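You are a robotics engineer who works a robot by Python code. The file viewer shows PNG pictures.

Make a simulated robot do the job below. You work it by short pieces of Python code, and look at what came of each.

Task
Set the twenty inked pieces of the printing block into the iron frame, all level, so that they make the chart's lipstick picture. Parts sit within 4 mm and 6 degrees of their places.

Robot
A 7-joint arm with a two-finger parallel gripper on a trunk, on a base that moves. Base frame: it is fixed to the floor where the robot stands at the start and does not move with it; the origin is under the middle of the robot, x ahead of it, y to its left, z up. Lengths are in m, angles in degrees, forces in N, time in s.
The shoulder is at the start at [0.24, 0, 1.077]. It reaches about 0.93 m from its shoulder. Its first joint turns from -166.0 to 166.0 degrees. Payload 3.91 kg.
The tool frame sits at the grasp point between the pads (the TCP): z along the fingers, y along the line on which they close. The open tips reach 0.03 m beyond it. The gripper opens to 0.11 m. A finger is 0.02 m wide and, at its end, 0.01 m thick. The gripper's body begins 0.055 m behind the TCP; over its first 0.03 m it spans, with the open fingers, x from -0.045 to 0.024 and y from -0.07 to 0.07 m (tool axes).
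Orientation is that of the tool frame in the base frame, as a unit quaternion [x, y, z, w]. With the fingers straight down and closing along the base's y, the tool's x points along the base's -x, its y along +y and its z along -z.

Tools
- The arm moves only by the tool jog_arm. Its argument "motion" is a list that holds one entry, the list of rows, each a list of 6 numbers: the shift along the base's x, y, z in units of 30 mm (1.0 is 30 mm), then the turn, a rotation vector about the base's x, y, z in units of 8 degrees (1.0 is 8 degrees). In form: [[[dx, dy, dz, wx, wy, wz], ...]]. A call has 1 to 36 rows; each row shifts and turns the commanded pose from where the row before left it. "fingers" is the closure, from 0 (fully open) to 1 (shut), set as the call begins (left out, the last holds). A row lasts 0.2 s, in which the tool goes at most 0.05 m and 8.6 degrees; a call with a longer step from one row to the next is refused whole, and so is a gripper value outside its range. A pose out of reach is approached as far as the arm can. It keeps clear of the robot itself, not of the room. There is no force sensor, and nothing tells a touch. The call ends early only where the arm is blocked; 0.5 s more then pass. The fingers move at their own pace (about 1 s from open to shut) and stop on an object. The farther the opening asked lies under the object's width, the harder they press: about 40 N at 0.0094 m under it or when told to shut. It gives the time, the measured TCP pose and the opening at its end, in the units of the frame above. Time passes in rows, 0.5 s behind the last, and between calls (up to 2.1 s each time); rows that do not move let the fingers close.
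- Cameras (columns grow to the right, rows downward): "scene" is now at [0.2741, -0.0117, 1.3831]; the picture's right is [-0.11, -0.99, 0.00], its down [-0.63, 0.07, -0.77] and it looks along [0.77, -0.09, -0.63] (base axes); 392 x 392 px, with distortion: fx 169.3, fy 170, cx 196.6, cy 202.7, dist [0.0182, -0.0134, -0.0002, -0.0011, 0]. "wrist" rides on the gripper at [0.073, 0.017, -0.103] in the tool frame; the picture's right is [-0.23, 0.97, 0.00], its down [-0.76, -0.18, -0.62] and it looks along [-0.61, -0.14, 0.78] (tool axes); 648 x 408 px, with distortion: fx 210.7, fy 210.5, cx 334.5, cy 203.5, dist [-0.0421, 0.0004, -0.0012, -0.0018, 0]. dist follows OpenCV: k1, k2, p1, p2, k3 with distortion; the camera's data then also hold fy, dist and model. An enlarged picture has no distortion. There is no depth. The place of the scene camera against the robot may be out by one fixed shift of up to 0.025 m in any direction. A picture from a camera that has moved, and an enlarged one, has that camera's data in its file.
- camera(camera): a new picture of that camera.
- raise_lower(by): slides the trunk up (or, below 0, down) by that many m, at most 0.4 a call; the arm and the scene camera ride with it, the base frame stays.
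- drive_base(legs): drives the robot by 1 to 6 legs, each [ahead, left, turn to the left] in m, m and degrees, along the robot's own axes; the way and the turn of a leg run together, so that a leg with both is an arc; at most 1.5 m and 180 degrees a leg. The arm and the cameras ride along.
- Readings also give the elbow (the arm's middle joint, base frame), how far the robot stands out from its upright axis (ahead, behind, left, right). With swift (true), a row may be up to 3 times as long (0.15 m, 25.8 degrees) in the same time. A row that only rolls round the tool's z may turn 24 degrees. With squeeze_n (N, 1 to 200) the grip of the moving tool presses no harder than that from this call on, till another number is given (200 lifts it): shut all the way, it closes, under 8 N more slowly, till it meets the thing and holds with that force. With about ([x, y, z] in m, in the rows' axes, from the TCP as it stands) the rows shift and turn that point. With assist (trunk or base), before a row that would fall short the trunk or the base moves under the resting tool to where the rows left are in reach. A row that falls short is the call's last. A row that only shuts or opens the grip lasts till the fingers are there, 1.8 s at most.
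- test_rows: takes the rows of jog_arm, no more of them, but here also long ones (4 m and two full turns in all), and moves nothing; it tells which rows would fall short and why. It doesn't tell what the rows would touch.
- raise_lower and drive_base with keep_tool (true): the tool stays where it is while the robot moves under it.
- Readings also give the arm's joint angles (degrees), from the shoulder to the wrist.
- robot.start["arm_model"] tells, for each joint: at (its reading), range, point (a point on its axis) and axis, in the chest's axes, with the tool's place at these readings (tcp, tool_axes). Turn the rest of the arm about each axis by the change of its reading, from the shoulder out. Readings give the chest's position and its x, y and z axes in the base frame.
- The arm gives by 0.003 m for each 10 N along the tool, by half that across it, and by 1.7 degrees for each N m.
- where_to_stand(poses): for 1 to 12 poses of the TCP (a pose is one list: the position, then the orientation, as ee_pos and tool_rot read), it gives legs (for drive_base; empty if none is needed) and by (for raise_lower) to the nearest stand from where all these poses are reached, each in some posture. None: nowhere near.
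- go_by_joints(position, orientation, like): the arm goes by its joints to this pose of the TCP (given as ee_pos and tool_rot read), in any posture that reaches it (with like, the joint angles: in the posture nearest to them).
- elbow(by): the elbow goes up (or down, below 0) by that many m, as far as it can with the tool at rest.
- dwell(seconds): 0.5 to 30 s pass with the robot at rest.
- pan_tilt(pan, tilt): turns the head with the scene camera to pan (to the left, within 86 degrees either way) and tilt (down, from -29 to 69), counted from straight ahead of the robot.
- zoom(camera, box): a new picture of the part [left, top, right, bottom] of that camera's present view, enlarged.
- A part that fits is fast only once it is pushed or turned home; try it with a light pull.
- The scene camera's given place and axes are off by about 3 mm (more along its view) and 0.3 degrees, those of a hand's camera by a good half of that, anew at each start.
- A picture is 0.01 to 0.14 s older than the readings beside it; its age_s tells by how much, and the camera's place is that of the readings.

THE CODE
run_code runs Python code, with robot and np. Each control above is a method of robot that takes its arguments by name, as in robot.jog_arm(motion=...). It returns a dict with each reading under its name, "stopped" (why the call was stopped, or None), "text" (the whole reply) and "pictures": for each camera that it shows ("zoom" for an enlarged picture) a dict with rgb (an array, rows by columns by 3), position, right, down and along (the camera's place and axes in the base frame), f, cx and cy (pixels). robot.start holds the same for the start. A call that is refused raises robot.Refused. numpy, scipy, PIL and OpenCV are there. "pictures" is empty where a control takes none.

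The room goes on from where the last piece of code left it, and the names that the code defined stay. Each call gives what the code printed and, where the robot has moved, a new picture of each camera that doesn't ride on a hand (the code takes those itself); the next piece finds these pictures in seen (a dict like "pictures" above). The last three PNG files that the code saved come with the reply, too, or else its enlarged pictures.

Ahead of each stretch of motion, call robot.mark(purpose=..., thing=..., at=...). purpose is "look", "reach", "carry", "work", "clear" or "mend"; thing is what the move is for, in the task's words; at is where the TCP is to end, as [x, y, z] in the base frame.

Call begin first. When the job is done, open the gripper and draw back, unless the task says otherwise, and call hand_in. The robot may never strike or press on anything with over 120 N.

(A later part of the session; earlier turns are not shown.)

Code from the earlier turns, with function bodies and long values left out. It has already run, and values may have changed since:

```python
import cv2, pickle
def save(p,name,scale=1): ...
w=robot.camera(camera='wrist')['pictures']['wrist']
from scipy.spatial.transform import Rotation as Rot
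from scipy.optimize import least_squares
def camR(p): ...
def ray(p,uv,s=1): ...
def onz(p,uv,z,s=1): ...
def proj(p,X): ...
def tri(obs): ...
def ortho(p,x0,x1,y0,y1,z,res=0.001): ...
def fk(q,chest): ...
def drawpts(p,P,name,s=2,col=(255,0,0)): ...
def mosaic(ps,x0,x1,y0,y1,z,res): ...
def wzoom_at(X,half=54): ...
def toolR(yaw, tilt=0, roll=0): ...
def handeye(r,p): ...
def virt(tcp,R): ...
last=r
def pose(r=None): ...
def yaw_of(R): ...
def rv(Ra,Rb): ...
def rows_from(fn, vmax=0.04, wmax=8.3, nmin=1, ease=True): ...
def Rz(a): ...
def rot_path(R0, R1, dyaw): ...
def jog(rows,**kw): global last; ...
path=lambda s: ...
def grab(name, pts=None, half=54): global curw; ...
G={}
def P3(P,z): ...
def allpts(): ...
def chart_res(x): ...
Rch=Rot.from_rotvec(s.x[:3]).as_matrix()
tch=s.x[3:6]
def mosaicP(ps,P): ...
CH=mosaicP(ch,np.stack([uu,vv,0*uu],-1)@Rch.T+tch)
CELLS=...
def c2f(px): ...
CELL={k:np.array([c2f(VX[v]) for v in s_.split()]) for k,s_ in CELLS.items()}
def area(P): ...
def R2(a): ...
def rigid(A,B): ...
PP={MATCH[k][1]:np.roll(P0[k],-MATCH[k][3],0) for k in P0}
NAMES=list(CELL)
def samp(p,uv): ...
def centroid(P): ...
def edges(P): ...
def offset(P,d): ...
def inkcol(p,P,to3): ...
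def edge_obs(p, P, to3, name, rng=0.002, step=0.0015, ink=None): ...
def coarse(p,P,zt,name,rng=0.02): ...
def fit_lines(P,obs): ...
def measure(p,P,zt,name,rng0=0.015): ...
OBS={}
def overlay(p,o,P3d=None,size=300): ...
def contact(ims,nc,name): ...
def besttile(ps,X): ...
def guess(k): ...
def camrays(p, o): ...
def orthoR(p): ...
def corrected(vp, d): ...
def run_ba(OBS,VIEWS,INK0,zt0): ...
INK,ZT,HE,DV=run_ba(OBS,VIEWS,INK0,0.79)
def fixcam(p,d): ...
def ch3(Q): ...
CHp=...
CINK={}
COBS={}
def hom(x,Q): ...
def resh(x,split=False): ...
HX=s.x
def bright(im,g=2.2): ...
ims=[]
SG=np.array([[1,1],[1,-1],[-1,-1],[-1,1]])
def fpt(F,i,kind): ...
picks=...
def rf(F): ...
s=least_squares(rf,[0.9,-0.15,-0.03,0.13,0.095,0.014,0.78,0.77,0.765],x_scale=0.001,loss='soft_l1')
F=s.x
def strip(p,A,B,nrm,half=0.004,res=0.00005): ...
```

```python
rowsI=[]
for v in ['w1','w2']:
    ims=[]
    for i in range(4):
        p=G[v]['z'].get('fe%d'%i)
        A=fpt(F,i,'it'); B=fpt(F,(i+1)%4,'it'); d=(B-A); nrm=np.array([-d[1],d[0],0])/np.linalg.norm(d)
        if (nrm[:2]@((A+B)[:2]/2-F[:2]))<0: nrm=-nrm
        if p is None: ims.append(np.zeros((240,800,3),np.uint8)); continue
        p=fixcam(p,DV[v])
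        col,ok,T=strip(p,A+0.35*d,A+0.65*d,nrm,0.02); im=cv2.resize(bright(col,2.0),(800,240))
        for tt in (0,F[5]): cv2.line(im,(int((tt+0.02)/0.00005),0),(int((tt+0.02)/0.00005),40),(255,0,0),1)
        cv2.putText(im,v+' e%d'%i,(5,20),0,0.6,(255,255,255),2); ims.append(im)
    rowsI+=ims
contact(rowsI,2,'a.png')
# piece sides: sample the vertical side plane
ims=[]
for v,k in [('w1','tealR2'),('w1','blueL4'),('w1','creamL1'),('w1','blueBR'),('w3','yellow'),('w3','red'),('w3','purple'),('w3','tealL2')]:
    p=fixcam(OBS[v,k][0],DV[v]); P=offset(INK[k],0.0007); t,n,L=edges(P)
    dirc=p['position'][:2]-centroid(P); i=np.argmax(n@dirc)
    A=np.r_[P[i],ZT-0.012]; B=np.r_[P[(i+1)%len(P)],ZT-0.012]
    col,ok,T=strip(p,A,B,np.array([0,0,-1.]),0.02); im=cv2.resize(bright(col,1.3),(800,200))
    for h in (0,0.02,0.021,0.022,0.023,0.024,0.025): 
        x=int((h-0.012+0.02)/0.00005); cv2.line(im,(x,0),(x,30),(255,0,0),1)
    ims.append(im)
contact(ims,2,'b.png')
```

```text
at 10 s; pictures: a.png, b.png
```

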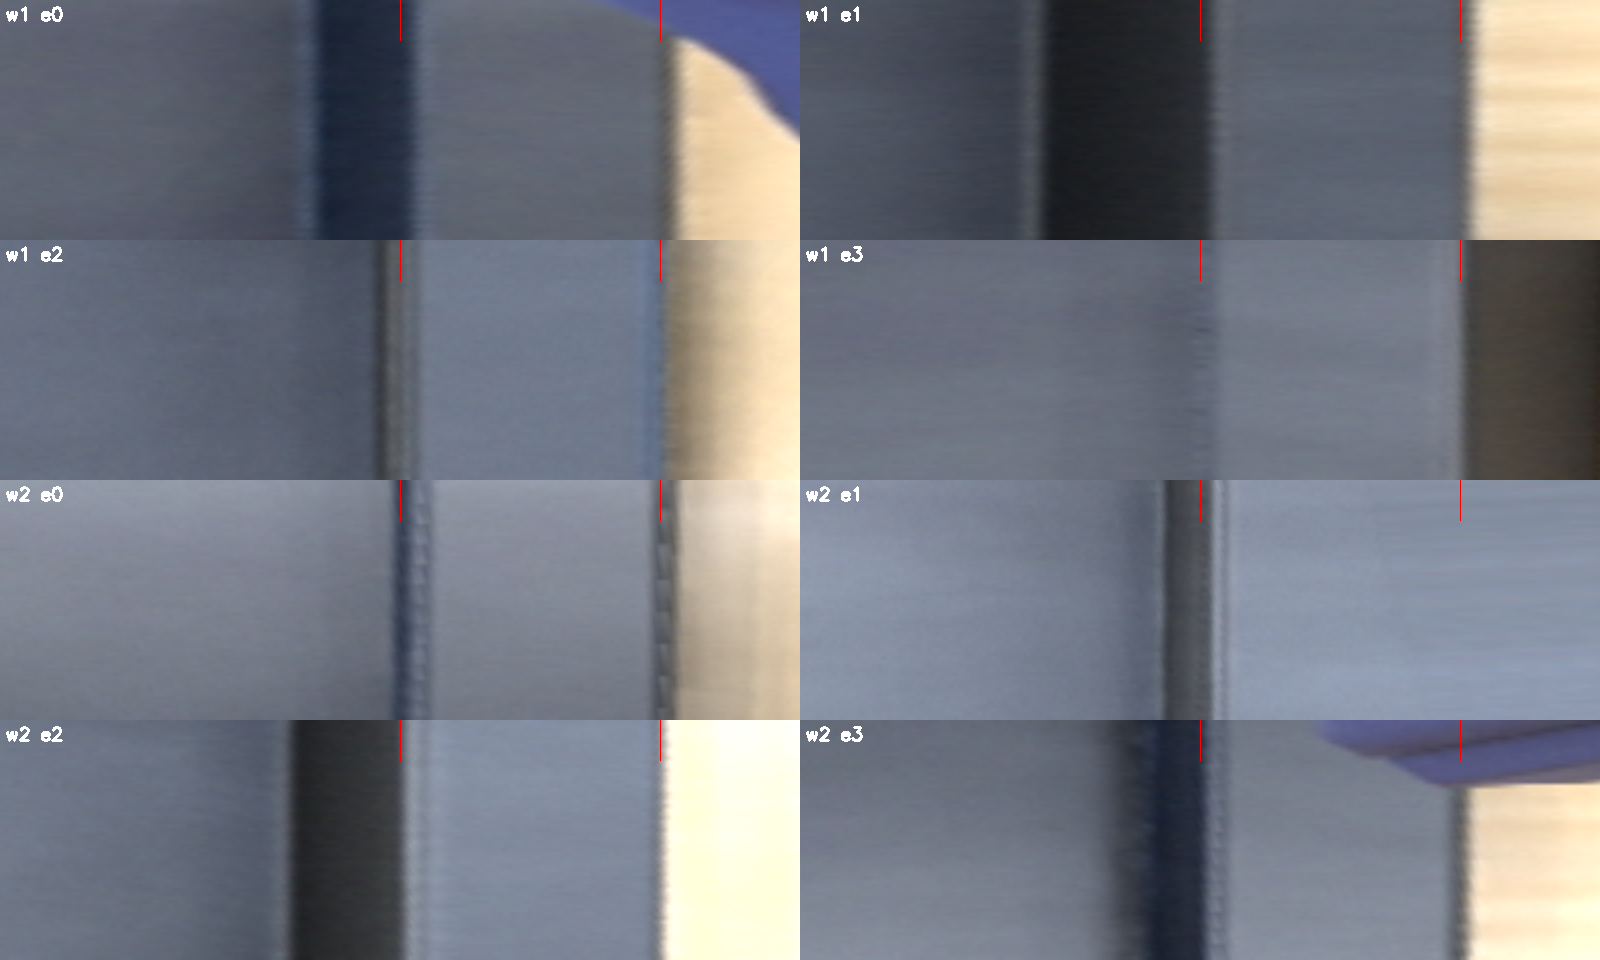

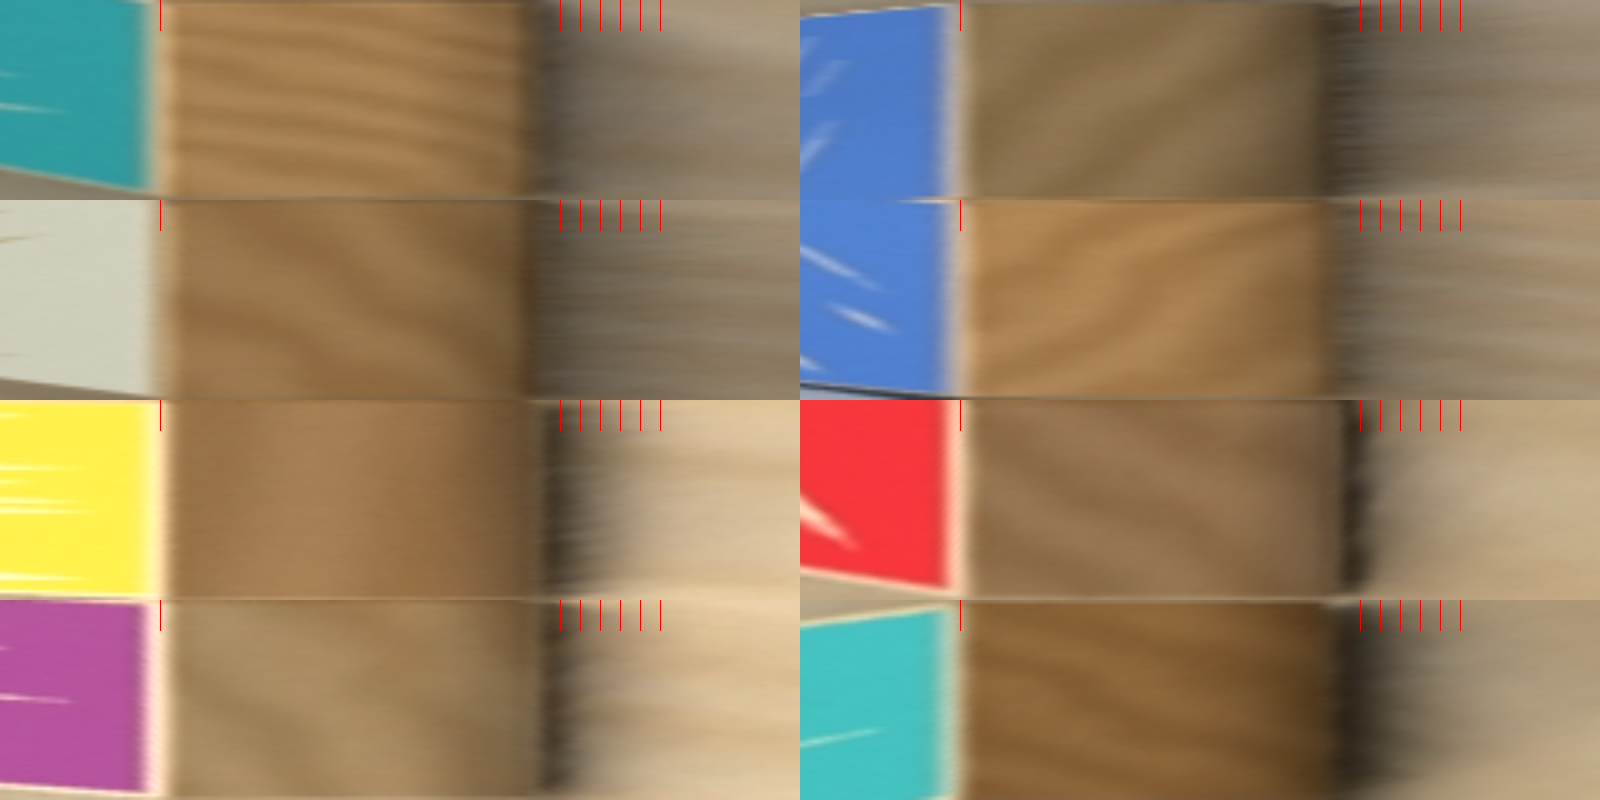

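```python
prof=[]
for (v,k),(p,o,_) in OBS.items():
    if v=='s1': continue
    p=fixcam(p,DV[v]); P=INK[k]; t,n,L=edges(P)
    for i in range(len(P)):
        if (o[:,0]==i).sum()<0.8*L[i]/0.0015 or L[i]<0.03: continue
        mid=(P[i]+P[(i+1)%len(P)])/2; d=p['position']-np.r_[mid,ZT]
        tn=(d[:2]@n[i])/d[2]; ts=(d[:2]@t[i])/d[2]
        if abs(ts)>0.9 or tn>1.0 or tn<-0.5: continue
        ss=np.linspace(0.3,0.7,30); T=np.arange(-0.002,0.024,0.00002)
        sh=max(tn,0.01); 
        Q=P[i]+ss[:,None,None]*L[i]*t[i]+T[None,:,None]*(n[i]+t[i]*(ts/sh if tn>0.25 else 0))
        col,ok=samp(p,proj(p,P3(Q.reshape(-1,2),ZT)).reshape(Q.shape))
        prof.append((tn,col.mean(0),v,k,np.linalg.norm(d)))
prof.sort(key=lambda a:a[0])
im=np.vstack([np.repeat(a[1][None],14,0) for a in prof]); im=bright(im,1.2)
for j,a in enumerate(prof):
    for H_,c in ((0.02,(255,0,0)),):
        x=int((0.0008+max(a[0],0)*H_+0.002)/0.00002); cv2.line(im,(x,j*14+4),(x,j*14+9),c,2)
    cv2.putText(im,'%.2f %s'%(a[0],a[2]),(1200,j*14+11),0,0.4,(255,255,255),1)
for mm in (0,1,2): cv2.line(im,(100+50*mm,0),(100+50*mm,im.shape[0]),(0,0,0),1)
save(im,'a.png')
```

```text
at 10 s; pictures: a.png
```

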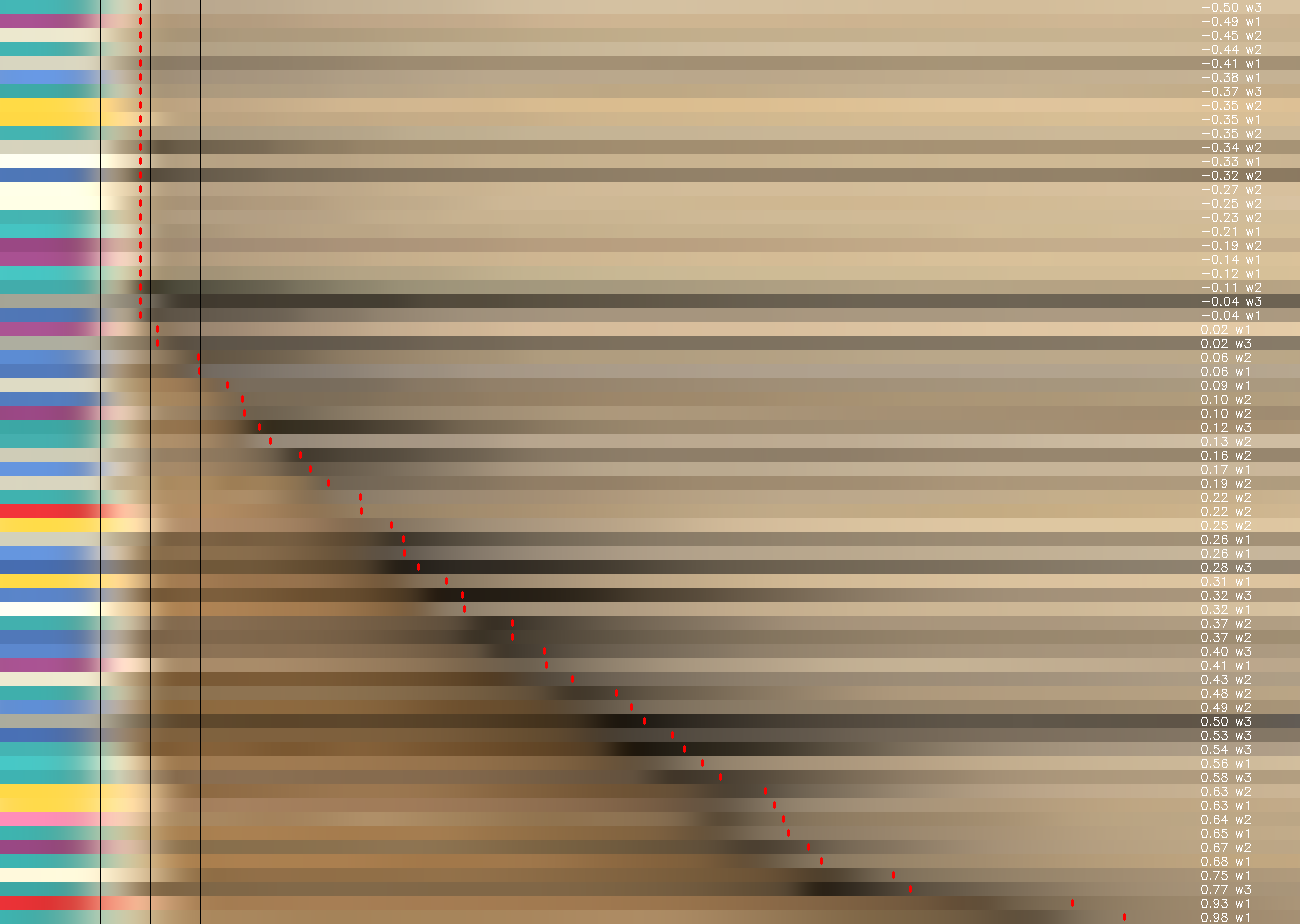

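```python
wz=robot.zoom(camera='wrist', box=[440,10,600,110])['pictures']['zoom']; save(wz,'a.png',2)
wzc=fixcam(wz,DV['w3'])
zg=robot.zoom(camera='scene', box=[205,25,295,115])['pictures']['zoom']
print({k:v for k,v in zg.items() if k!='rgb'})
zgc=fixcam(zg,DV['s1'])
tcp,Rt=pose()
P=[[x,y,z_] for x in(-0.024,) for y in (-0.07,-0.06,-0.05,0.05,0.06,0.07) for z_ in (-0.055,-0.085)]+[[0.073,0.017,-0.103],[0,0.055,0.03],[0,-0.055,0.03],[0,0,-0.205],[0,0.05,-0.205],[0,-0.05,-0.205],[0,0,-0.135],[0,0.045,-0.135],[0,-0.045,-0.135]]
drawpts(zgc,tcp+np.array(P)@Rt.T,'b.png',2.5)
```

```text
{'position': array([ 0.5433, -0.0891,  1.3548]), 'right': array([-0.132 , -0.9912, -0.0001]), 'down': array([-0.8219,  0.1095, -0.559 ]), 'along': array([ 0.5542, -0.0737, -0.8291]), 'f': 733.5, 'cx': -36.6, 'cy': 768.4, 'age_s': 0.04}
at 10 s; pictures: a.png, b.png
```

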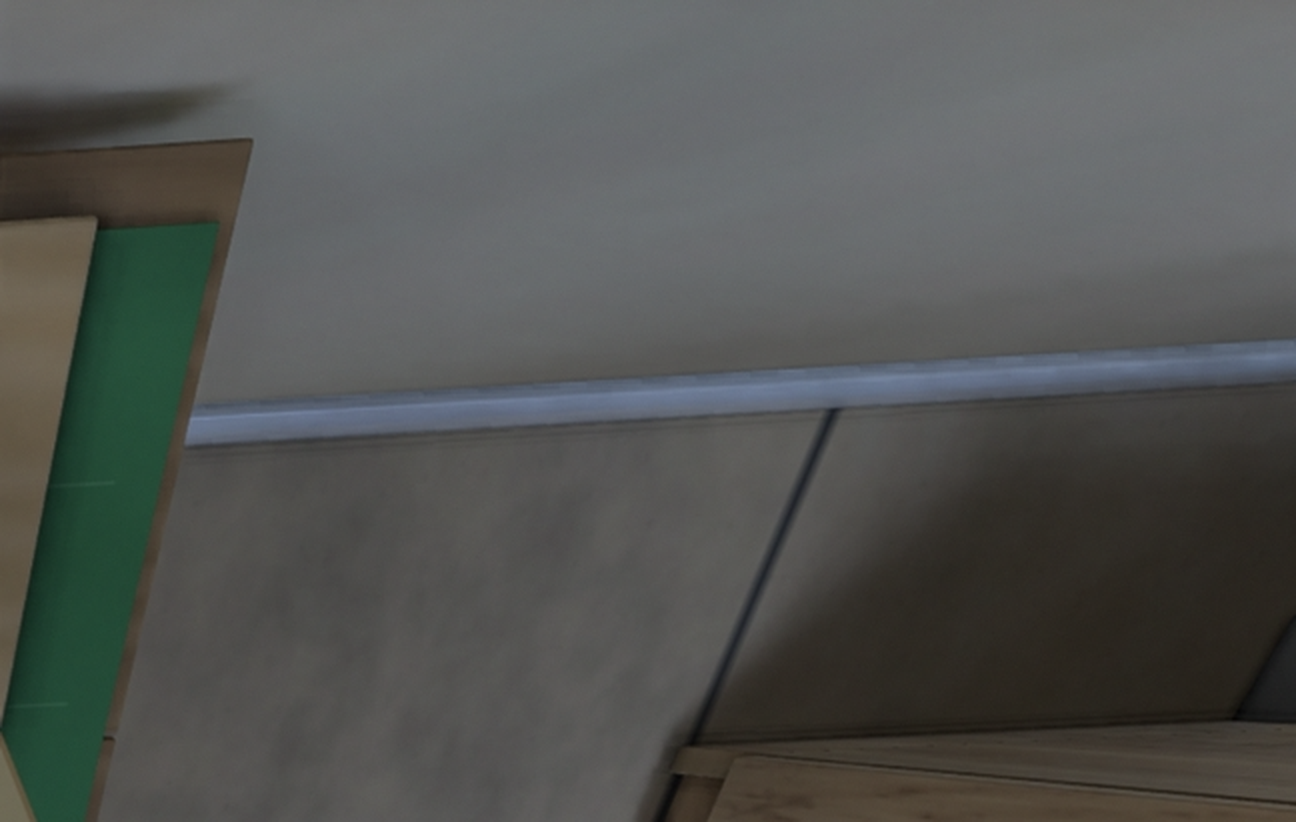

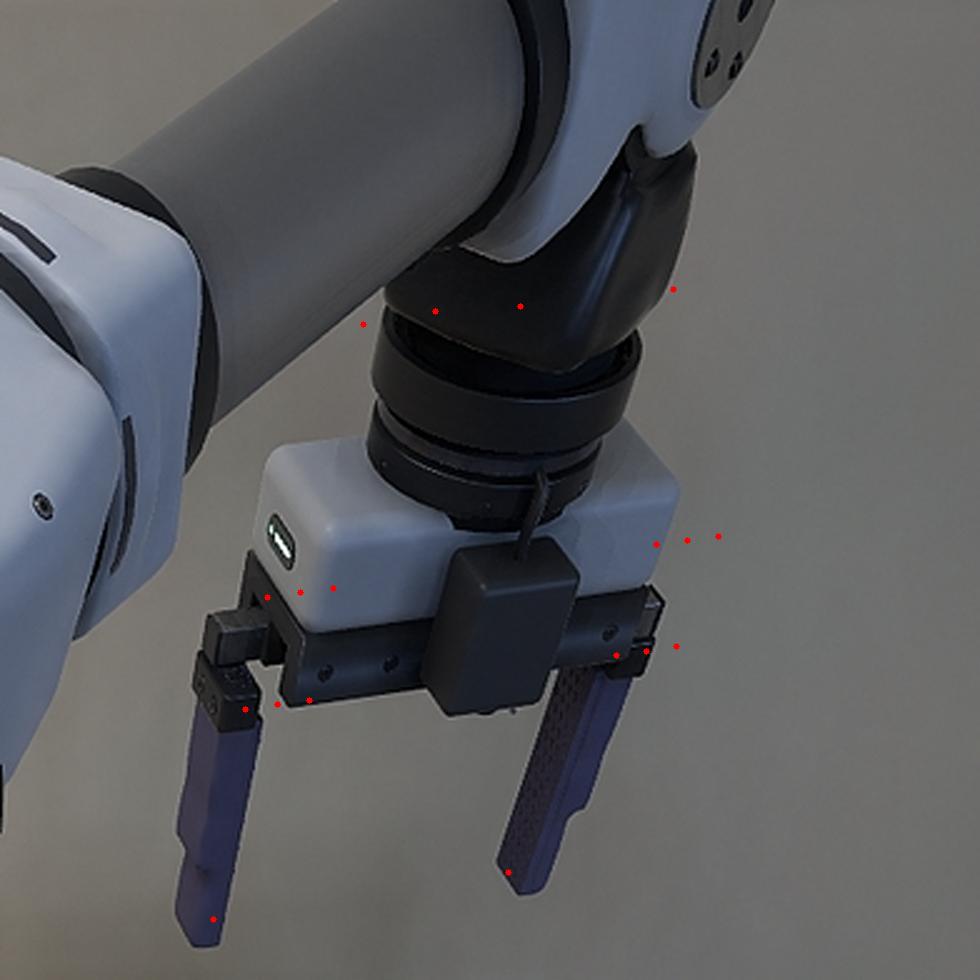

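```python
print('skirting top at wall',onz(wzc,[(195,406),(1290,340)],0.1,2),'foot',onz(wzc,[(188,447),(1290,382)],0,2))
print('table corner',onz(wzc,[(252,139),(0,156)],0.755,2),'board corner',onz(wzc,[(97,217)],0.769,2))
fL=robot.zoom(camera='wrist', box=[180,160,288,260])['pictures']['zoom']; fR=robot.zoom(camera='wrist', box=[392,130,500,220])['pictures']['zoom']
save(bright(fL['rgb'],1.6),'a.png',2); save(bright(fR['rgb'],1.6),'b.png',2)
print(fL['rgb'].shape,fR['rgb'].shape)
```

```text
skirting top at wall [[ 1.2978 -0.88    0.1   ]
 [ 1.2774 -1.5255  0.1   ]] foot [[ 1.282  -0.9305  0.    ]
 [ 1.2593 -1.6492  0.    ]]
table corner [[ 1.2997 -0.5554  0.755 ]
 [ 1.3016 -0.499   0.755 ]] board corner [[ 1.2866 -0.5174  0.769 ]]
(411, 648, 3) (411, 648, 3)
at 10 s; pictures: a.png, b.png
```

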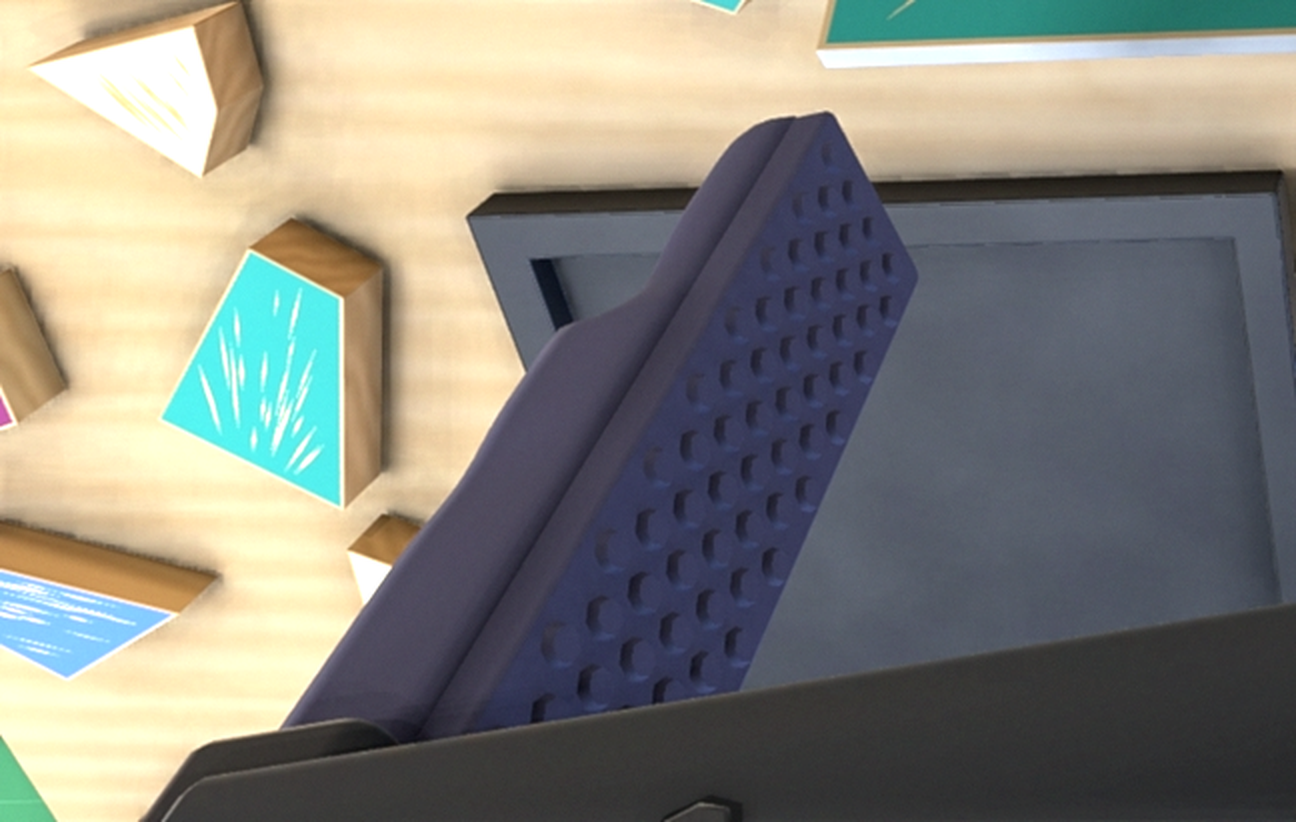

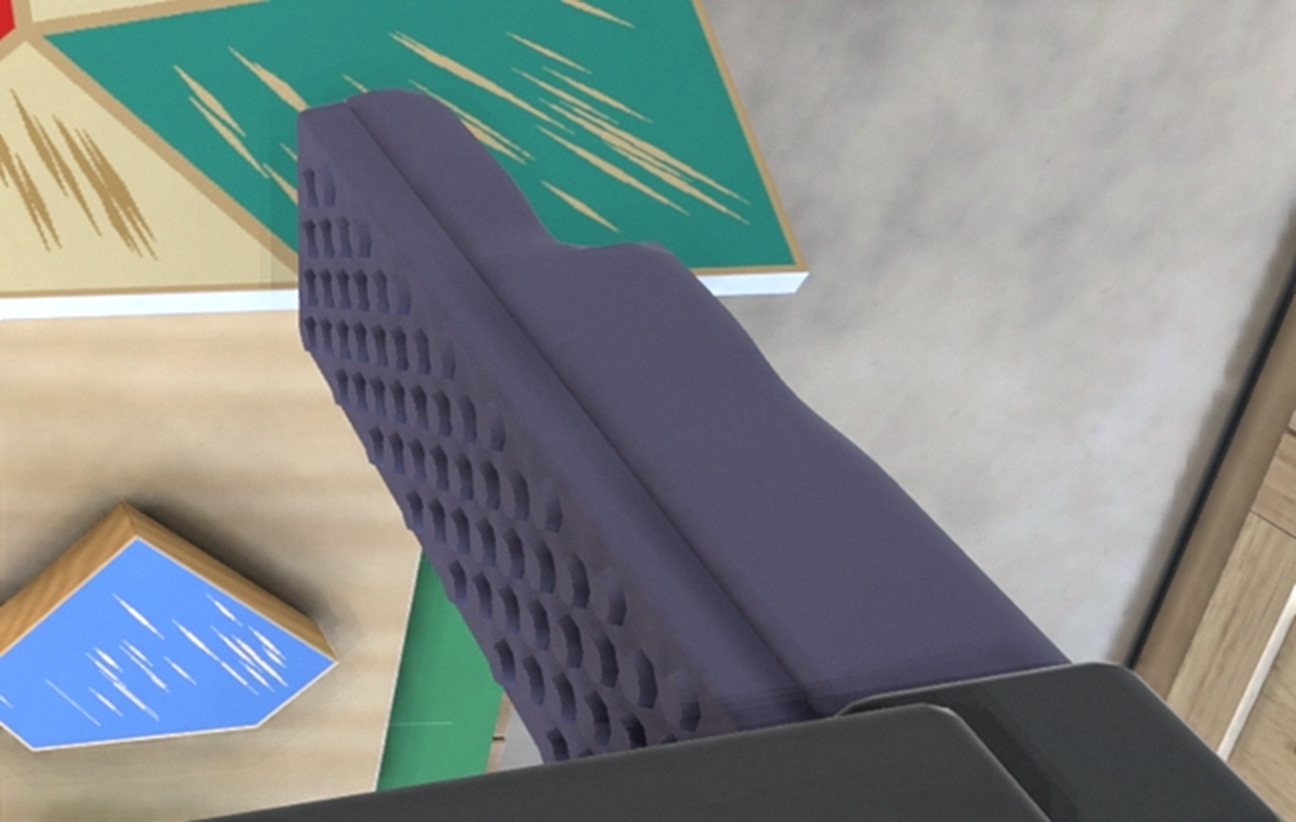

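```python
hs=[handeye(robot.start,w)]+[handeye(G[v]['read'],G[v]['full']) for v in ['w1','w2','w3']]
for h in hs: print(h[0], np.degrees(Rot.from_matrix(hs[0][1].T@h[1]).as_rotvec()))
HEp=np.mean([h[0] for h in hs],0); HER=Rot.from_matrix([h[1] for h in hs]).mean().as_matrix()
def toolcam(p,d):
    q=dict(p); q['position']=HEp.copy(); q['right'],q['down'],q['along']=HER.T; return fixcam(q,d)
for d in (np.zeros(6),HE):
    print('--')
    for p,uvs,y in ((fL,[(830,111),(919,275),(741,692),(475,728)],-0.0555),(fR,[(298,112),(300,325),(545,762),(705,735)],0.0555)):
        q=toolcam(p,d); r_=ray(q,uvs,2); X=q['position']+r_*((y-q['position'][1])/r_[:,1])[:,None]; print((X*1000).round(1).tolist())
for v in ['w1','w2','w3']:
    rd=G[v]['read']; A=np.array(rd['chest axes']).T
    p_,R_,_,_=fk(np.array(rd['joint angles']),np.zeros(3)); p_=A@p_+rd['chest position']
    print(v,'ee-fk',(np.array(rd['ee_pos'])-p_)*1000,np.degrees(rv(A@R_,Rot.from_quat(rd['tool_rot']).as_matrix())))
print(last['tool_rot'],last['ee_pos'],last['joint angles'])
for k in NAMES: print(k,centroid(INK[k]).round(4), round(np.degrees(rigid(INK[k],CINK[k])[0]+F[2])))
```

```text
[ 0.0731  0.0164 -0.1044] [-0.  0.  0.]
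[ 0.0725  0.0176 -0.1042] [ 0.0018  0.0204 -0.0483]
[ 0.0711  0.0179 -0.1025] [ 0.1962 -0.0135 -0.1935]
[ 0.0722  0.018  -0.1031] [-0.1619 -0.1427  0.0477]
--
[[10.1, -55.5, 28.2], [-8.7, -55.5, 28.4], [-8.9, -55.5, -22.9], [9.9, -55.5, -41.1]]
[[5.1, 55.5, 38.5], [-14.2, 55.5, 38.5], [-15.6, 55.5, -16.4], [2.0, 55.5, -33.8]]
--
[[9.9, -55.5, 31.3], [-9.3, -55.5, 31.6], [-9.6, -55.5, -20.8], [9.7, -55.5, -39.4]]
[[9.2, 55.5, 33.2], [-9.2, 55.5, 33.0], [-10.5, 55.5, -19.6], [6.3, 55.5, -36.2]]
w1 ee-fk [-0.4682 -0.5982  1.9024] [-0.1247  0.0304 -0.2257]
w2 ee-fk [-0.047   0.6693  1.4771] [ 0.1715 -0.0007 -0.1542]
w3 ee-fk [-0.1147  0.5726  0.6404] [-0.0644 -0.1629  0.0736]
[0.995, 0.073, 0.07, -0.003] [1.1596, -0.3345, 1.0664] [-1.6, 111.3, 97.1, 48.9, 75.7, 94.1, -54.8]
tealTL [1.1913 0.006 ] -166
creamT [1.0857 0.0121] -11
tealTR [ 1.1335 -0.1073] 43
red [1.1945 0.1161] 149
creamL1 [ 0.9771 -0.3382] -74
creamR1 [0.8983 0.0143] -61
tealL2 [0.9997 0.0192] 129
yellow [1.0946 0.1208] -102
tealR2 [ 0.8869 -0.4365] 29
creamL3 [0.8037 0.0224] 61
pink [1.2631 0.0533] 169
creamR3 [ 1.1675 -0.2136] 54
blueL4 [ 0.7932 -0.329 ] 65
purple [1.0022 0.1293] -107
maroon [ 0.7899 -0.4373] 149
blueR4 [ 1.2434 -0.1224] 37
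blueBL [ 0.9827 -0.438 ] 44
blueB1 [0.9238 0.1311] -159
blueB2 [0.8105 0.1357] 109
blueBR [ 1.0748 -0.3407] -99
at 10 s; pictures: none, as the robot has not moved
```

```python
BORDER=0.00075
# nominal layout in frame coordinates
CT={k:hom(HX,CINK[k]) for k in NAMES}
allv=np.vstack(list(CT.values()))
top=np.mean([CT['tealTL'][0,0],CT['tealTL'][1,0],CT['tealTR'][0,0],CT['tealTR'][1,0]]); bot=np.mean([CT['blueBL'][3,0],CT['blueBL'][4,0],CT['blueBR'][2,0],CT['blueBR'][3,0]])
lef=np.mean([CT[k][i,1] for k,i in [('tealTL',0),('tealTL',3),('creamL1',0),('tealL2',0),('creamL3',0),('blueL4',0),('blueBL',0),('blueBL',4)]]); rig=np.mean([CT[k][i,1] for k,i in [('tealTR',1),('creamR1',1),('tealR2',1),('creamR3',1),('blueR4',1),('blueBR',1),('blueBR',2)]])
print(top,bot,lef,rig,top-bot,lef-rig)
c0=np.array([(top+bot)/2,(lef+rig)/2])
CT={k:CT[k]-c0 for k in NAMES}
SH={}; POSE={}
for k in NAMES:
    th,t,e=rigid(INK[k],CT[k]); Sm=INK[k]@R2(th).T+t
    Sc=offset(CT[k],-HX[5])
    SH[k]=Sc if k in('blueBR','maroon') else (Sm+Sc)/2
    th,t,e=rigid(SH[k],INK[k]); POSE[k]=np.r_[t,th,ZT]
STATE={k:'table' for k in NAMES}
def place2(P,ps): return P@R2(ps[2]).T+ps[:2]
def uv2f(u,v): return hom(HX,c2f((50+u/0.2,50+v/0.2))[None])[0]-c0
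# grasp: flush edge (vertex names), and a point on the pads' middle line
GR={'tealTR':('b TR',(122,0)),'creamR1':('f j',(190,57)),'tealR2':('j m',(190,90)),'creamR3':('m u',(190,127)),'blueR4':('u y',(190,177)),'blueBR':('E A',(185.3,209.7)),
'tealTL':('g TL',(0,33)),'creamL1':('k g',(0,64)),'tealL2':('p k',(0,111)),'creamL3':('t p',(0,137)),'blueL4':('x t',(0,179)),'blueBL':('BL x',(0,213)),
'creamT':('a b',(73,0)),'red':('e i',(117,58)),'yellow':('i o',(117,104)),'pink':('n o',(99,132)),'purple':('s B',(101,190)),'maroon':('s B'[::-1],(101,190)),'blueB1':('D C',(67,258)),'blueB2':('E D',(128,258))}
def clipstrip(P,c,tn,hw):
    out=P
    for sg in (1,-1):
        d=hw-sg*((out-c)@tn); new=[]
        for i in range(len(out)):
            j=(i+1)%len(out)
            if d[i]>=0: new.append(out[i])
            if d[i]*d[j]<0: new.append(out[i]+(out[j]-out[i])*d[i]/(d[i]-d[j]))
        out=np.array(new)
    return out
def grasp(k,spec=None):
    e,pt=spec or GR[k]; vs=CELLS[k].split(); i=vs.index(e.split()[0]); assert vs[(i+1)%len(vs)]==e.split()[1],(k,e)
    O=offset(SH[k],BORDER); t,n,L=edges(O); c=uv2f(*pt)
    C=clipstrip(O,c,t[i],0.01); d=(C-c)@n[i]
    ctr=c+n[i]*(d.max()+d.min())/2
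    return ctr,np.arctan2(n[i][1],n[i][0]),d.max()-d.min()
Fp=lambda: np.array([F[0],F[1],F[2]])
for k in NAMES:
    c,a,wd=grasp(k); pk=place2(c[None],POSE[k])[0]; pl=place2(c[None],Fp())[0]
    print(k.ljust(8),'w %.1f'%(wd*1000),'off %.1f'%(1000*np.linalg.norm(c-centroid(SH[k]))),'pick',pk.round(3),'axis %.0f'%(np.degrees(a+POSE[k][2])%180),'place',pl.round(3),'axis %.0f'%(np.degrees(a+F[2])%180),'turn %.0f'%((np.degrees(F[2]-POSE[k][2])+180)%360-180))
im=np.full((1160,1400,3),235,np.uint8)
def px(P): return np.round(np.c_[(0.2-P[:,1])/0.0005,(1.3-P[:,0])/0.0005]).astype(np.int32)
def fingers2(c,a,wd,th=0.012):
    n=np.array([np.cos(a),np.sin(a)]); t=np.array([-n[1],n[0]])
    return [np.array([c+s*n*(wd/2+d)+t*e for d,e in((0,-.01),(th,-.01),(th,.01),(0,.01))]) for s in(1,-1)]
for k in NAMES:
    c,a,wd=grasp(k)
    for ps in (POSE[k],Fp()):
        cv2.polylines(im,[px(place2(offset(SH[k],BORDER),ps))],True,(0,0,0),1,cv2.LINE_AA)
        for f_ in fingers2(c,a,wd): cv2.polylines(im,[px(place2(f_,ps))],True,(255,0,0),1,cv2.LINE_AA)
        u=px(place2(centroid(SH[k])[None],ps))[0]; cv2.circle(im,tuple(map(int,u)),2,(0,0,255),-1); cv2.putText(im,k,(int(u[0])-25,int(u[1])-6),0,0.4,(0,0,160),1)
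save(im,'a.png')
```

```text
0.1289134972246676 -0.13001732369343144 0.09390729076108538 -0.09444175253884599 0.25893082091809905 0.18834904329993135
tealTL   w 71.9 off 11.8 pick [1.202 0.01 ] axis 74 place [ 0.996 -0.1  ] axis 88 turn -166
creamT   w 36.8 off 5.4 pick [1.08  0.012] axis 9 place [ 1.009 -0.137] axis 178 turn -11
tealTR   w 45.2 off 15.8 pick [ 1.14  -0.093] axis 135 place [ 1.004 -0.186] axis 178 turn 43
red      w 43.2 off 5.4 pick [1.198 0.12 ] axis 119 place [ 0.969 -0.158] axis 88 turn 149
creamL1  w 72.1 off 3.0 pick [ 0.979 -0.336] axis 163 place [ 0.965 -0.099] axis 88 turn -74
creamR1  w 72.0 off 10.1 pick [0.891 0.007] axis 149 place [ 0.968 -0.217] axis 88 turn -61
tealL2   w 72.4 off 5.1 pick [1.005 0.018] axis 140 place [ 0.918 -0.098] axis 88 turn 128
yellow   w 43.2 off 0.9 pick [1.094 0.12 ] axis 10 place [ 0.923 -0.157] axis 88 turn -102
tealR2   w 72.4 off 1.6 pick [ 0.887 -0.435] axis 60 place [ 0.935 -0.216] axis 88 turn 29
creamL3  w 72.0 off 10.4 pick [0.8   0.012] axis 27 place [ 0.892 -0.097] axis 88 turn 61
pink     w 31.2 off 3.8 pick [1.265 0.057] axis 9 place [ 0.879 -0.159] axis 178 turn 169
creamR3  w 72.1 off 7.2 pick [ 1.174 -0.217] axis 34 place [ 0.898 -0.214] axis 88 turn 54
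blueL4   w 62.5 off 1.9 pick [ 0.794 -0.327] axis 23 place [ 0.849 -0.091] axis 88 turn 65
purple   w 37.2 off 0.8 pick [1.002 0.13 ] axis 15 place [ 0.837 -0.141] axis 88 turn -107
maroon   w 24.9 off 0.9 pick [ 0.789 -0.438] axis 119 place [ 0.836 -0.173] axis 88 turn 150
blueR4   w 62.4 off 2.6 pick [ 1.246 -0.123] axis 51 place [ 0.847 -0.218] axis 88 turn 37
blueBL   w 62.6 off 11.1 pick [ 0.987 -0.448] axis 44 place [ 0.815 -0.09 ] axis 88 turn 44
blueB1   w 41.6 off 7.1 pick [0.917 0.129] axis 157 place [ 0.788 -0.124] axis 178 turn -159
blueB2   w 41.5 off 4.7 pick [0.809 0.131] axis 70 place [ 0.786 -0.185] axis 178 turn 109
blueBR   w 47.2 off 6.1 pick [ 1.081 -0.339] axis 50 place [ 0.798 -0.225] axis 131 turn -99
at 10 s; pictures: a.png
```

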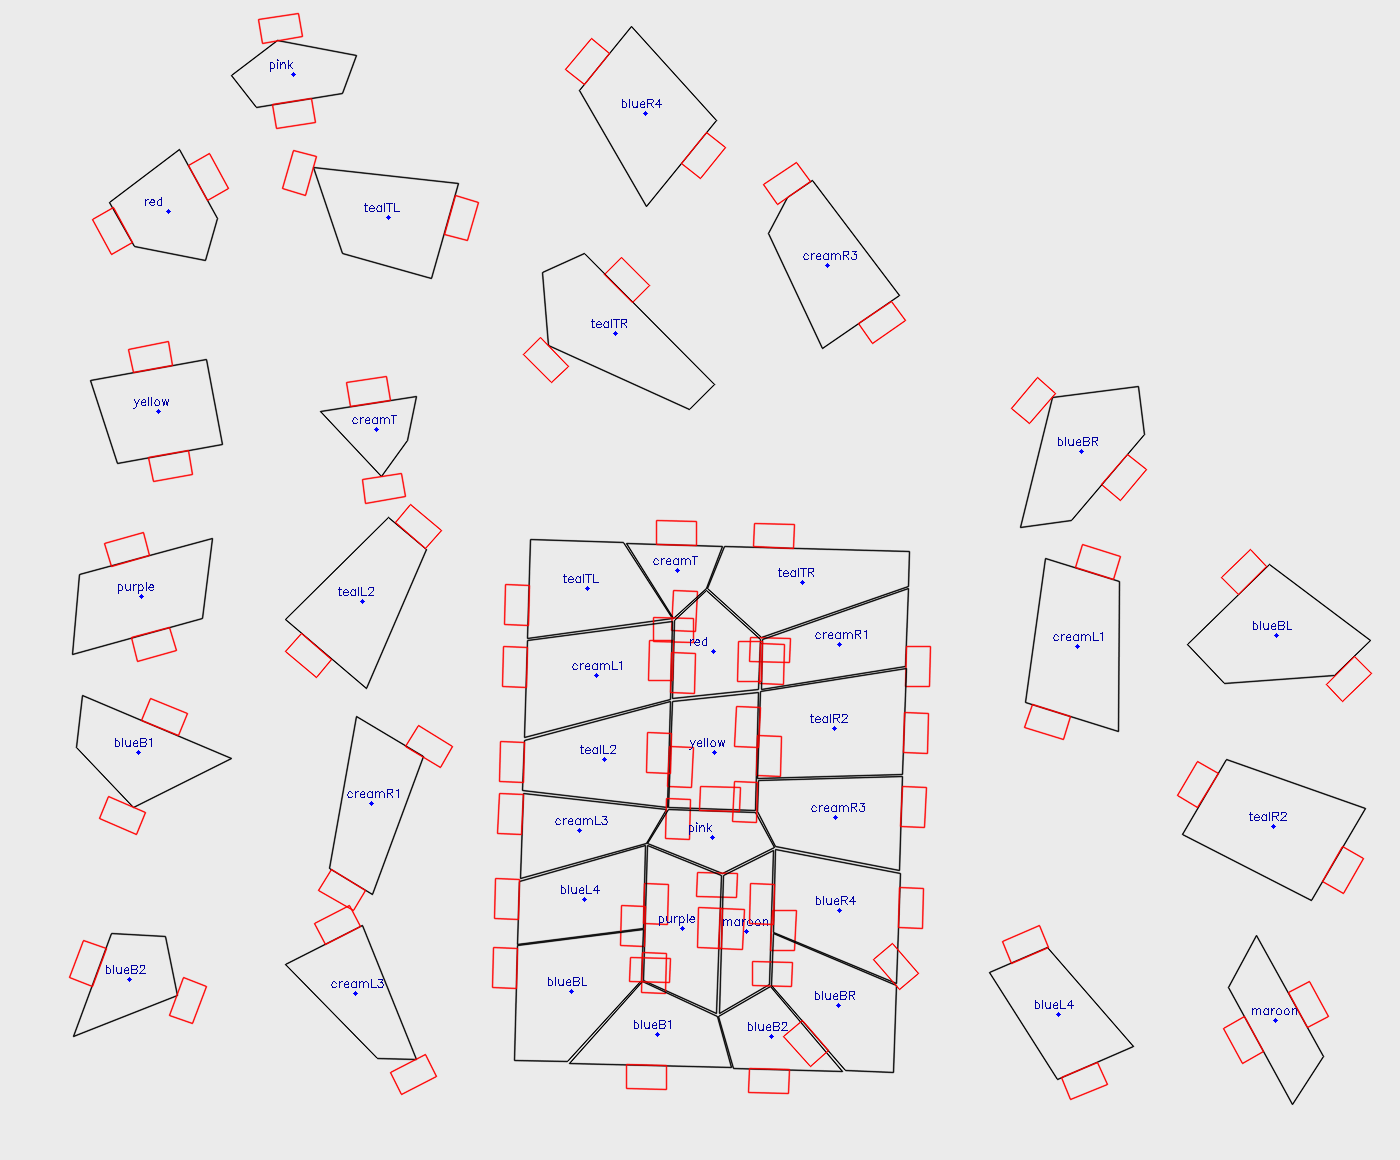

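```python
def seams():
    out=[]
    for a in NAMES:
        va=CELLS[a].split()
        for i in range(len(va)):
            A0,A1=CELL[a][i],CELL[a][(i+1)%len(va)]; ta=(A1-A0)/np.linalg.norm(A1-A0); La=np.linalg.norm(A1-A0)
            for b in NAMES:
                if b<=a: continue
                for j in range(len(CELL[b])):
                    B0,B1=CELL[b][j],CELL[b][(j+1)%len(CELL[b])]
                    cr=lambda v:ta[0]*v[1]-ta[1]*v[0]
                    if abs(cr(B0-A0))<0.0006 and abs(cr(B1-A0))<0.0006:
                        s0,s1=sorted([(B0-A0)@ta,(B1-A0)@ta]); lo,hi=max(s0,0),min(s1,La)
                        if hi-lo>0.004: out.append((a,i,b,j,A0+lo*ta,A0+hi*ta))
    return out
SEAMS=seams()
def gaps(D,verbose=True):
    res=[]
    for a,i,b,j,X0,X1 in SEAMS:
        na=edges(D[a])[1][i]; nb=edges(D[b])[1][j]
        g=[( -(X-D[a][i])@na*-1 + (X-D[b][j])@nb) for X in (X0,X1)]
        res.append(g)
        if verbose: print(a,b,np.round(np.array(g)*1000,2),end=' | ')
    return np.array(res)
g=gaps(CT); print('\n',g.mean(),g.std())
g=gaps(SH); print('\n',g.mean(),g.std())
save(np.vstack([CHp['rgb'][950:1150,30:1030]]),'a.png',1.5)
```

```text
creamT tealTR [1.98 2.11] | creamT red [2.2  2.22] | creamT tealTL [1.99 2.21] | red tealTR [2.09 2.18] | red yellow [2.17 2.18] | creamL1 tealTL [2.41 2.4 ] | creamL1 red [2.1  2.02] | creamL1 tealL2 [2.32 2.33] | creamR1 tealTR [2.66 2.04] | creamR1 tealR2 [2.11 2.39] | creamR1 red [2.11 2.27] | tealL2 yellow [2.05 1.98] | tealR2 yellow [2.01 2.03] | creamL3 tealL2 [2.49 2.08] | creamL3 pink [2.05 2.03] | pink yellow [2.   2.03] | pink purple [2.27 2.09] | creamR3 tealR2 [2.36 2.33] | creamR3 pink [2.08 2.15] | creamR3 yellow [2.01 2.04] | blueL4 creamL3 [2.44 2.24] | blueL4 purple [2.09 2.06] | maroon pink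 [2.55 2.52] | maroon purple [2.3  2.27] | blueR4 creamR3 [2.39 2.43] | blueR4 maroon [2.18 2.2 ] | blueBL blueL4 [2.14 2.12] | blueBL purple [2.03 2.06] | blueB1 purple [1.92 2.45] | blueB1 blueB2 [1.85 2.32] | blueB1 blueBL [2.32 1.86] | blueB2 maroon [2.16 2.25] | blueB2 blueBR [1.81 2.49] | blueBR blueR4 [1.86 2.15] | blueBR maroon [2.17 2.14] | 
 0.002176238557900638 0.000180255950387912
creamT tealTR [2.24 2.37] | creamT red [2.51 2.55] | creamT tealTL [2.32 2.42] | red tealTR [2.33 2.4 ] | red yellow [2.66 2.59] | creamL1 tealTL [2.69 2.69] | creamL1 red [2.47 2.45] | creamL1 tealL2 [2.6  2.67] | creamR1 tealTR [2.74 2.35] | creamR1 tealR2 [2.34 2.48] | creamR1 red [2.53 2.58] | tealL2 yellow [2.38 2.39] | tealR2 yellow [2.29 2.29] | creamL3 tealL2 [2.66 2.42] | creamL3 pink [2.37 2.28] | pink yellow [2.44 2.43] | pink purple [2.63 2.41] | creamR3 tealR2 [2.5 2.6] | creamR3 pink [2.38 2.43] | creamR3 yellow [2.43 2.46] | blueL4 creamL3 [2.59 2.49] | blueL4 purple [2.35 2.33] | maroon pink [2.87 2.79] | maroon purple [2.59 2.59] | blueR4 creamR3 [2.73 2.73] | blueR4 maroon [2.44 2.48] | blueBL blueL4 [2.24 2.29] | blueBL purple [2.28 2.35] | blueB1 purple [2.41 2.73] | blueB1 blueB2 [2.22 2.47] | blueB1 blueBL [2.44 2.24] | blueB2 maroon [2.43 2.65] | blueB2 blueBR [2.2  2.68] | blueBR blueR4 [2.15 2.44] | blueBR maroon [2.46 2.42] | 
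 0.0024693056951271223 0.00015665586769519722
at 10 s; pictures: a.png
```

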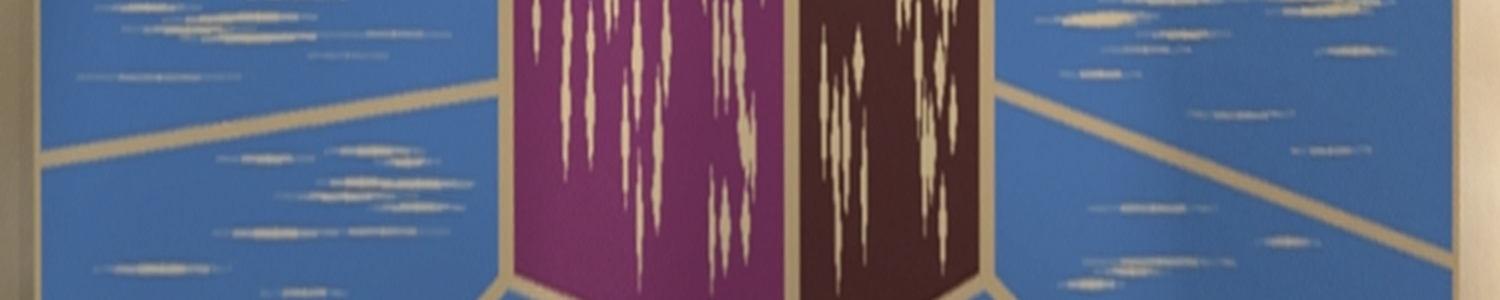

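```python
TIP=0.0315; DEPTH=0.007
def ik(p,R,chest,q0,q2pref=108,Ach=None):
    Ach=Rz(0.35) if Ach is None else Ach
    pl=Ach.T@(np.array(p)-chest); Rl=Ach.T@R
    q=np.array(q0,float)
    for it in range(80):
        pp,RR,pts,axs=fk(q,np.zeros(3)); e=np.r_[pl-pp,0.3*rv(RR,Rl)]
        J=np.r_[np.cross(axs,pp-pts).T,0.3*axs.T]
        Ji=J.T@np.linalg.inv(J@J.T+1e-5*np.eye(6)); g=np.zeros(7); g[1]=np.radians(q2pref-q[1])
        dq=Ji@e+(np.eye(7)-Ji@J)@g*0.8; dq*=min(1,0.3/np.abs(dq).max()); q+=np.degrees(dq)
        if np.abs(dq).max()<1e-4: break
    q[6]=(q[6]+180)%360-180
    return q,np.linalg.norm(e),pts@Ach.T+chest
qs=[-49.5,113,79.3,94.7,63.8,94.4,27.4]
chestA=np.array([0.4292,-0.0783,1.16])
for k in NAMES:
    c,a,wd=grasp(k); pk=place2(c[None],POSE[k])[0]; pl=place2(c[None],Fp())[0]
    turn=(np.degrees(F[2]-POSE[k][2])+180)%360-180
    s_=''
    for o_ in (90,-90):
        h=(np.degrees(a+POSE[k][2])+o_+180)%360-180
        q1,e1,_=ik(np.r_[pk,0.813],toolR(h),chestA,qs,100); q2,e2,_=ik(np.r_[pl,0.85],toolR(h+turn),chestA,qs,100)
        s_+=' | h %4.0f->%4.0f q7 %4.0f->%4.0f'%(h,(h+turn+180)%360-180,q1[6],q2[6])
    print(k.ljust(8),'turn %4.0f'%turn,s_,q1[:6].round(),round(e1,3),q2[:6].round())
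```

```text
tealTL   turn -166  | h  -16-> 178 q7   10-> 123 | h  164->  -2 q7 -170-> -57 [-19.  97. 149.  44.  37.  60.] 0.0 [-46. 100. 114. 108.  87.  65.]
creamT   turn  -11  | h   99->  88 q7 -132->-149 | h  -81-> -92 q7   48->  31 [-44. 100. 124.  86.  75.  58.] 0.0 [-40. 100. 114. 105.  86.  64.]
tealTR   turn   43  | h   45->  88 q7  -78->-155 | h -135-> -92 q7  102->  25 [-25. 100. 130.  71.  64.  57.] 0.0 [-34. 100. 114. 104.  86.  64.]
red      turn  149  | h -151->  -2 q7  160-> -67 | h   29-> 178 q7  -20-> 113 [-22.  93. 157.  32.  26.  64.] 0.0 [-41. 100. 113. 112.  89.  65.]
creamL1  turn  -74  | h -107-> 178 q7   28-> 119 | h   73->  -2 q7 -152-> -61 [-10. 100. 122.  95.  81.  58.] 0.0 [-49. 100. 113. 114.  90.  65.]
creamR1  turn  -61  | h   59->  -2 q7 -115-> -73 | h -121-> 178 q7   65-> 107 [-68. 100. 120. 124.  99.  60.] 0.0 [-32. 100. 114. 110.  88.  65.]
tealL2   turn  128  | h   50-> 178 q7  -92-> 113 | h -130->  -2 q7   88-> -67 [-56. 100. 120. 103.  86.  58.] 0.0 [-54. 100. 113. 123.  94.  65.]
yellow   turn -102  | h  100->  -2 q7 -116-> -74 | h  -80-> 178 q7   64-> 106 [-48. 100. 128.  75.  67.  57.] 0.0 [-44. 100. 113. 121.  93.  65.]
tealR2   turn   29  | h  -30->  -2 q7  -66-> -78 | h  150-> 178 q7  114-> 102 [  3. 100. 121.  98.  83.  58.] 0.0 [-34. 100. 113. 116.  91.  65.]
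creamL3  turn   61  | h  117-> 178 q7 -179-> 110 | h  -63->  -2 q7    1-> -70 [-79. 100. 123. 139. 110.  61.] 0.0 [-56. 100. 114. 128.  97.  65.]
pink     turn  169  | h  -81->  88 q7   91->-170 | h   99-> -92 q7  -97->  10 [-19.  84. 122.  20.  61.  74.] 0.042 [-46. 100. 114. 129.  97.  65.]
creamR3  turn   54  | h  -56->  -2 q7   24-> -84 | h  124-> 178 q7 -156->  96 [ -4.  99. 142.  54.  46.  58.] 0.0 [-36. 100. 113. 123.  94.  65.]
blueL4   turn   65  | h  113-> 178 q7  133-> 106 | h  -67->  -2 q7  -47-> -74 [-12. 100. 120. 126. 100.  60.] 0.0 [-60. 100. 114. 136. 101.  66.]
purple   turn -107  | h  105->  -2 q7 -131-> -84 | h  -75-> 178 q7   49->  96 [-64. 100. 121.  96.  82.  58.] 0.0 [-51. 100. 115. 137. 101.  66.]
maroon   turn  150  | h   29-> 178 q7 -143->  91 | h -151->  -2 q7   37-> -89 [  6. 100. 120. 111.  91.  59.] 0.0 [-45. 100. 114. 136. 101.  66.]
blueR4   turn   37  | h  -39->  -2 q7   35-> -92 | h  141-> 178 q7 -153->  88 [ -5.  88. 140.  25.  43.  69.] 0.009 [-36. 100. 114. 131.  98.  66.]
blueBL   turn   44  | h  134-> 178 q7  150-> 102 | h  -46->  -2 q7  -30-> -78 [  8. 100. 127.  77.  69.  57.] 0.0 [-62. 100. 116. 141. 104.  66.]
blueB1   turn -159  | h   67-> -92 q7 -100->   2 | h -113->  88 q7   80->-178 [-77. 100. 120. 112.  91.  59.] 0.0 [-56. 100. 117. 145. 107.  67.]
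blueB2   turn  109  | h  160-> -92 q7  165->  -9 | h  -20->  88 q7  -15-> 171 [-93. 100. 121. 128. 102.  60.] 0.0 [-42. 100. 116. 143. 105.  66.]
blueBR   turn  -99  | h  -40->-139 q7  -18->  36 | h  140->  41 q7  162->-144 [ -2. 100. 130.  71.  64.  57.] 0.0 [-34. 100. 115. 138. 102.  66.]
at 10 s; pictures: none, as the robot has not moved
```

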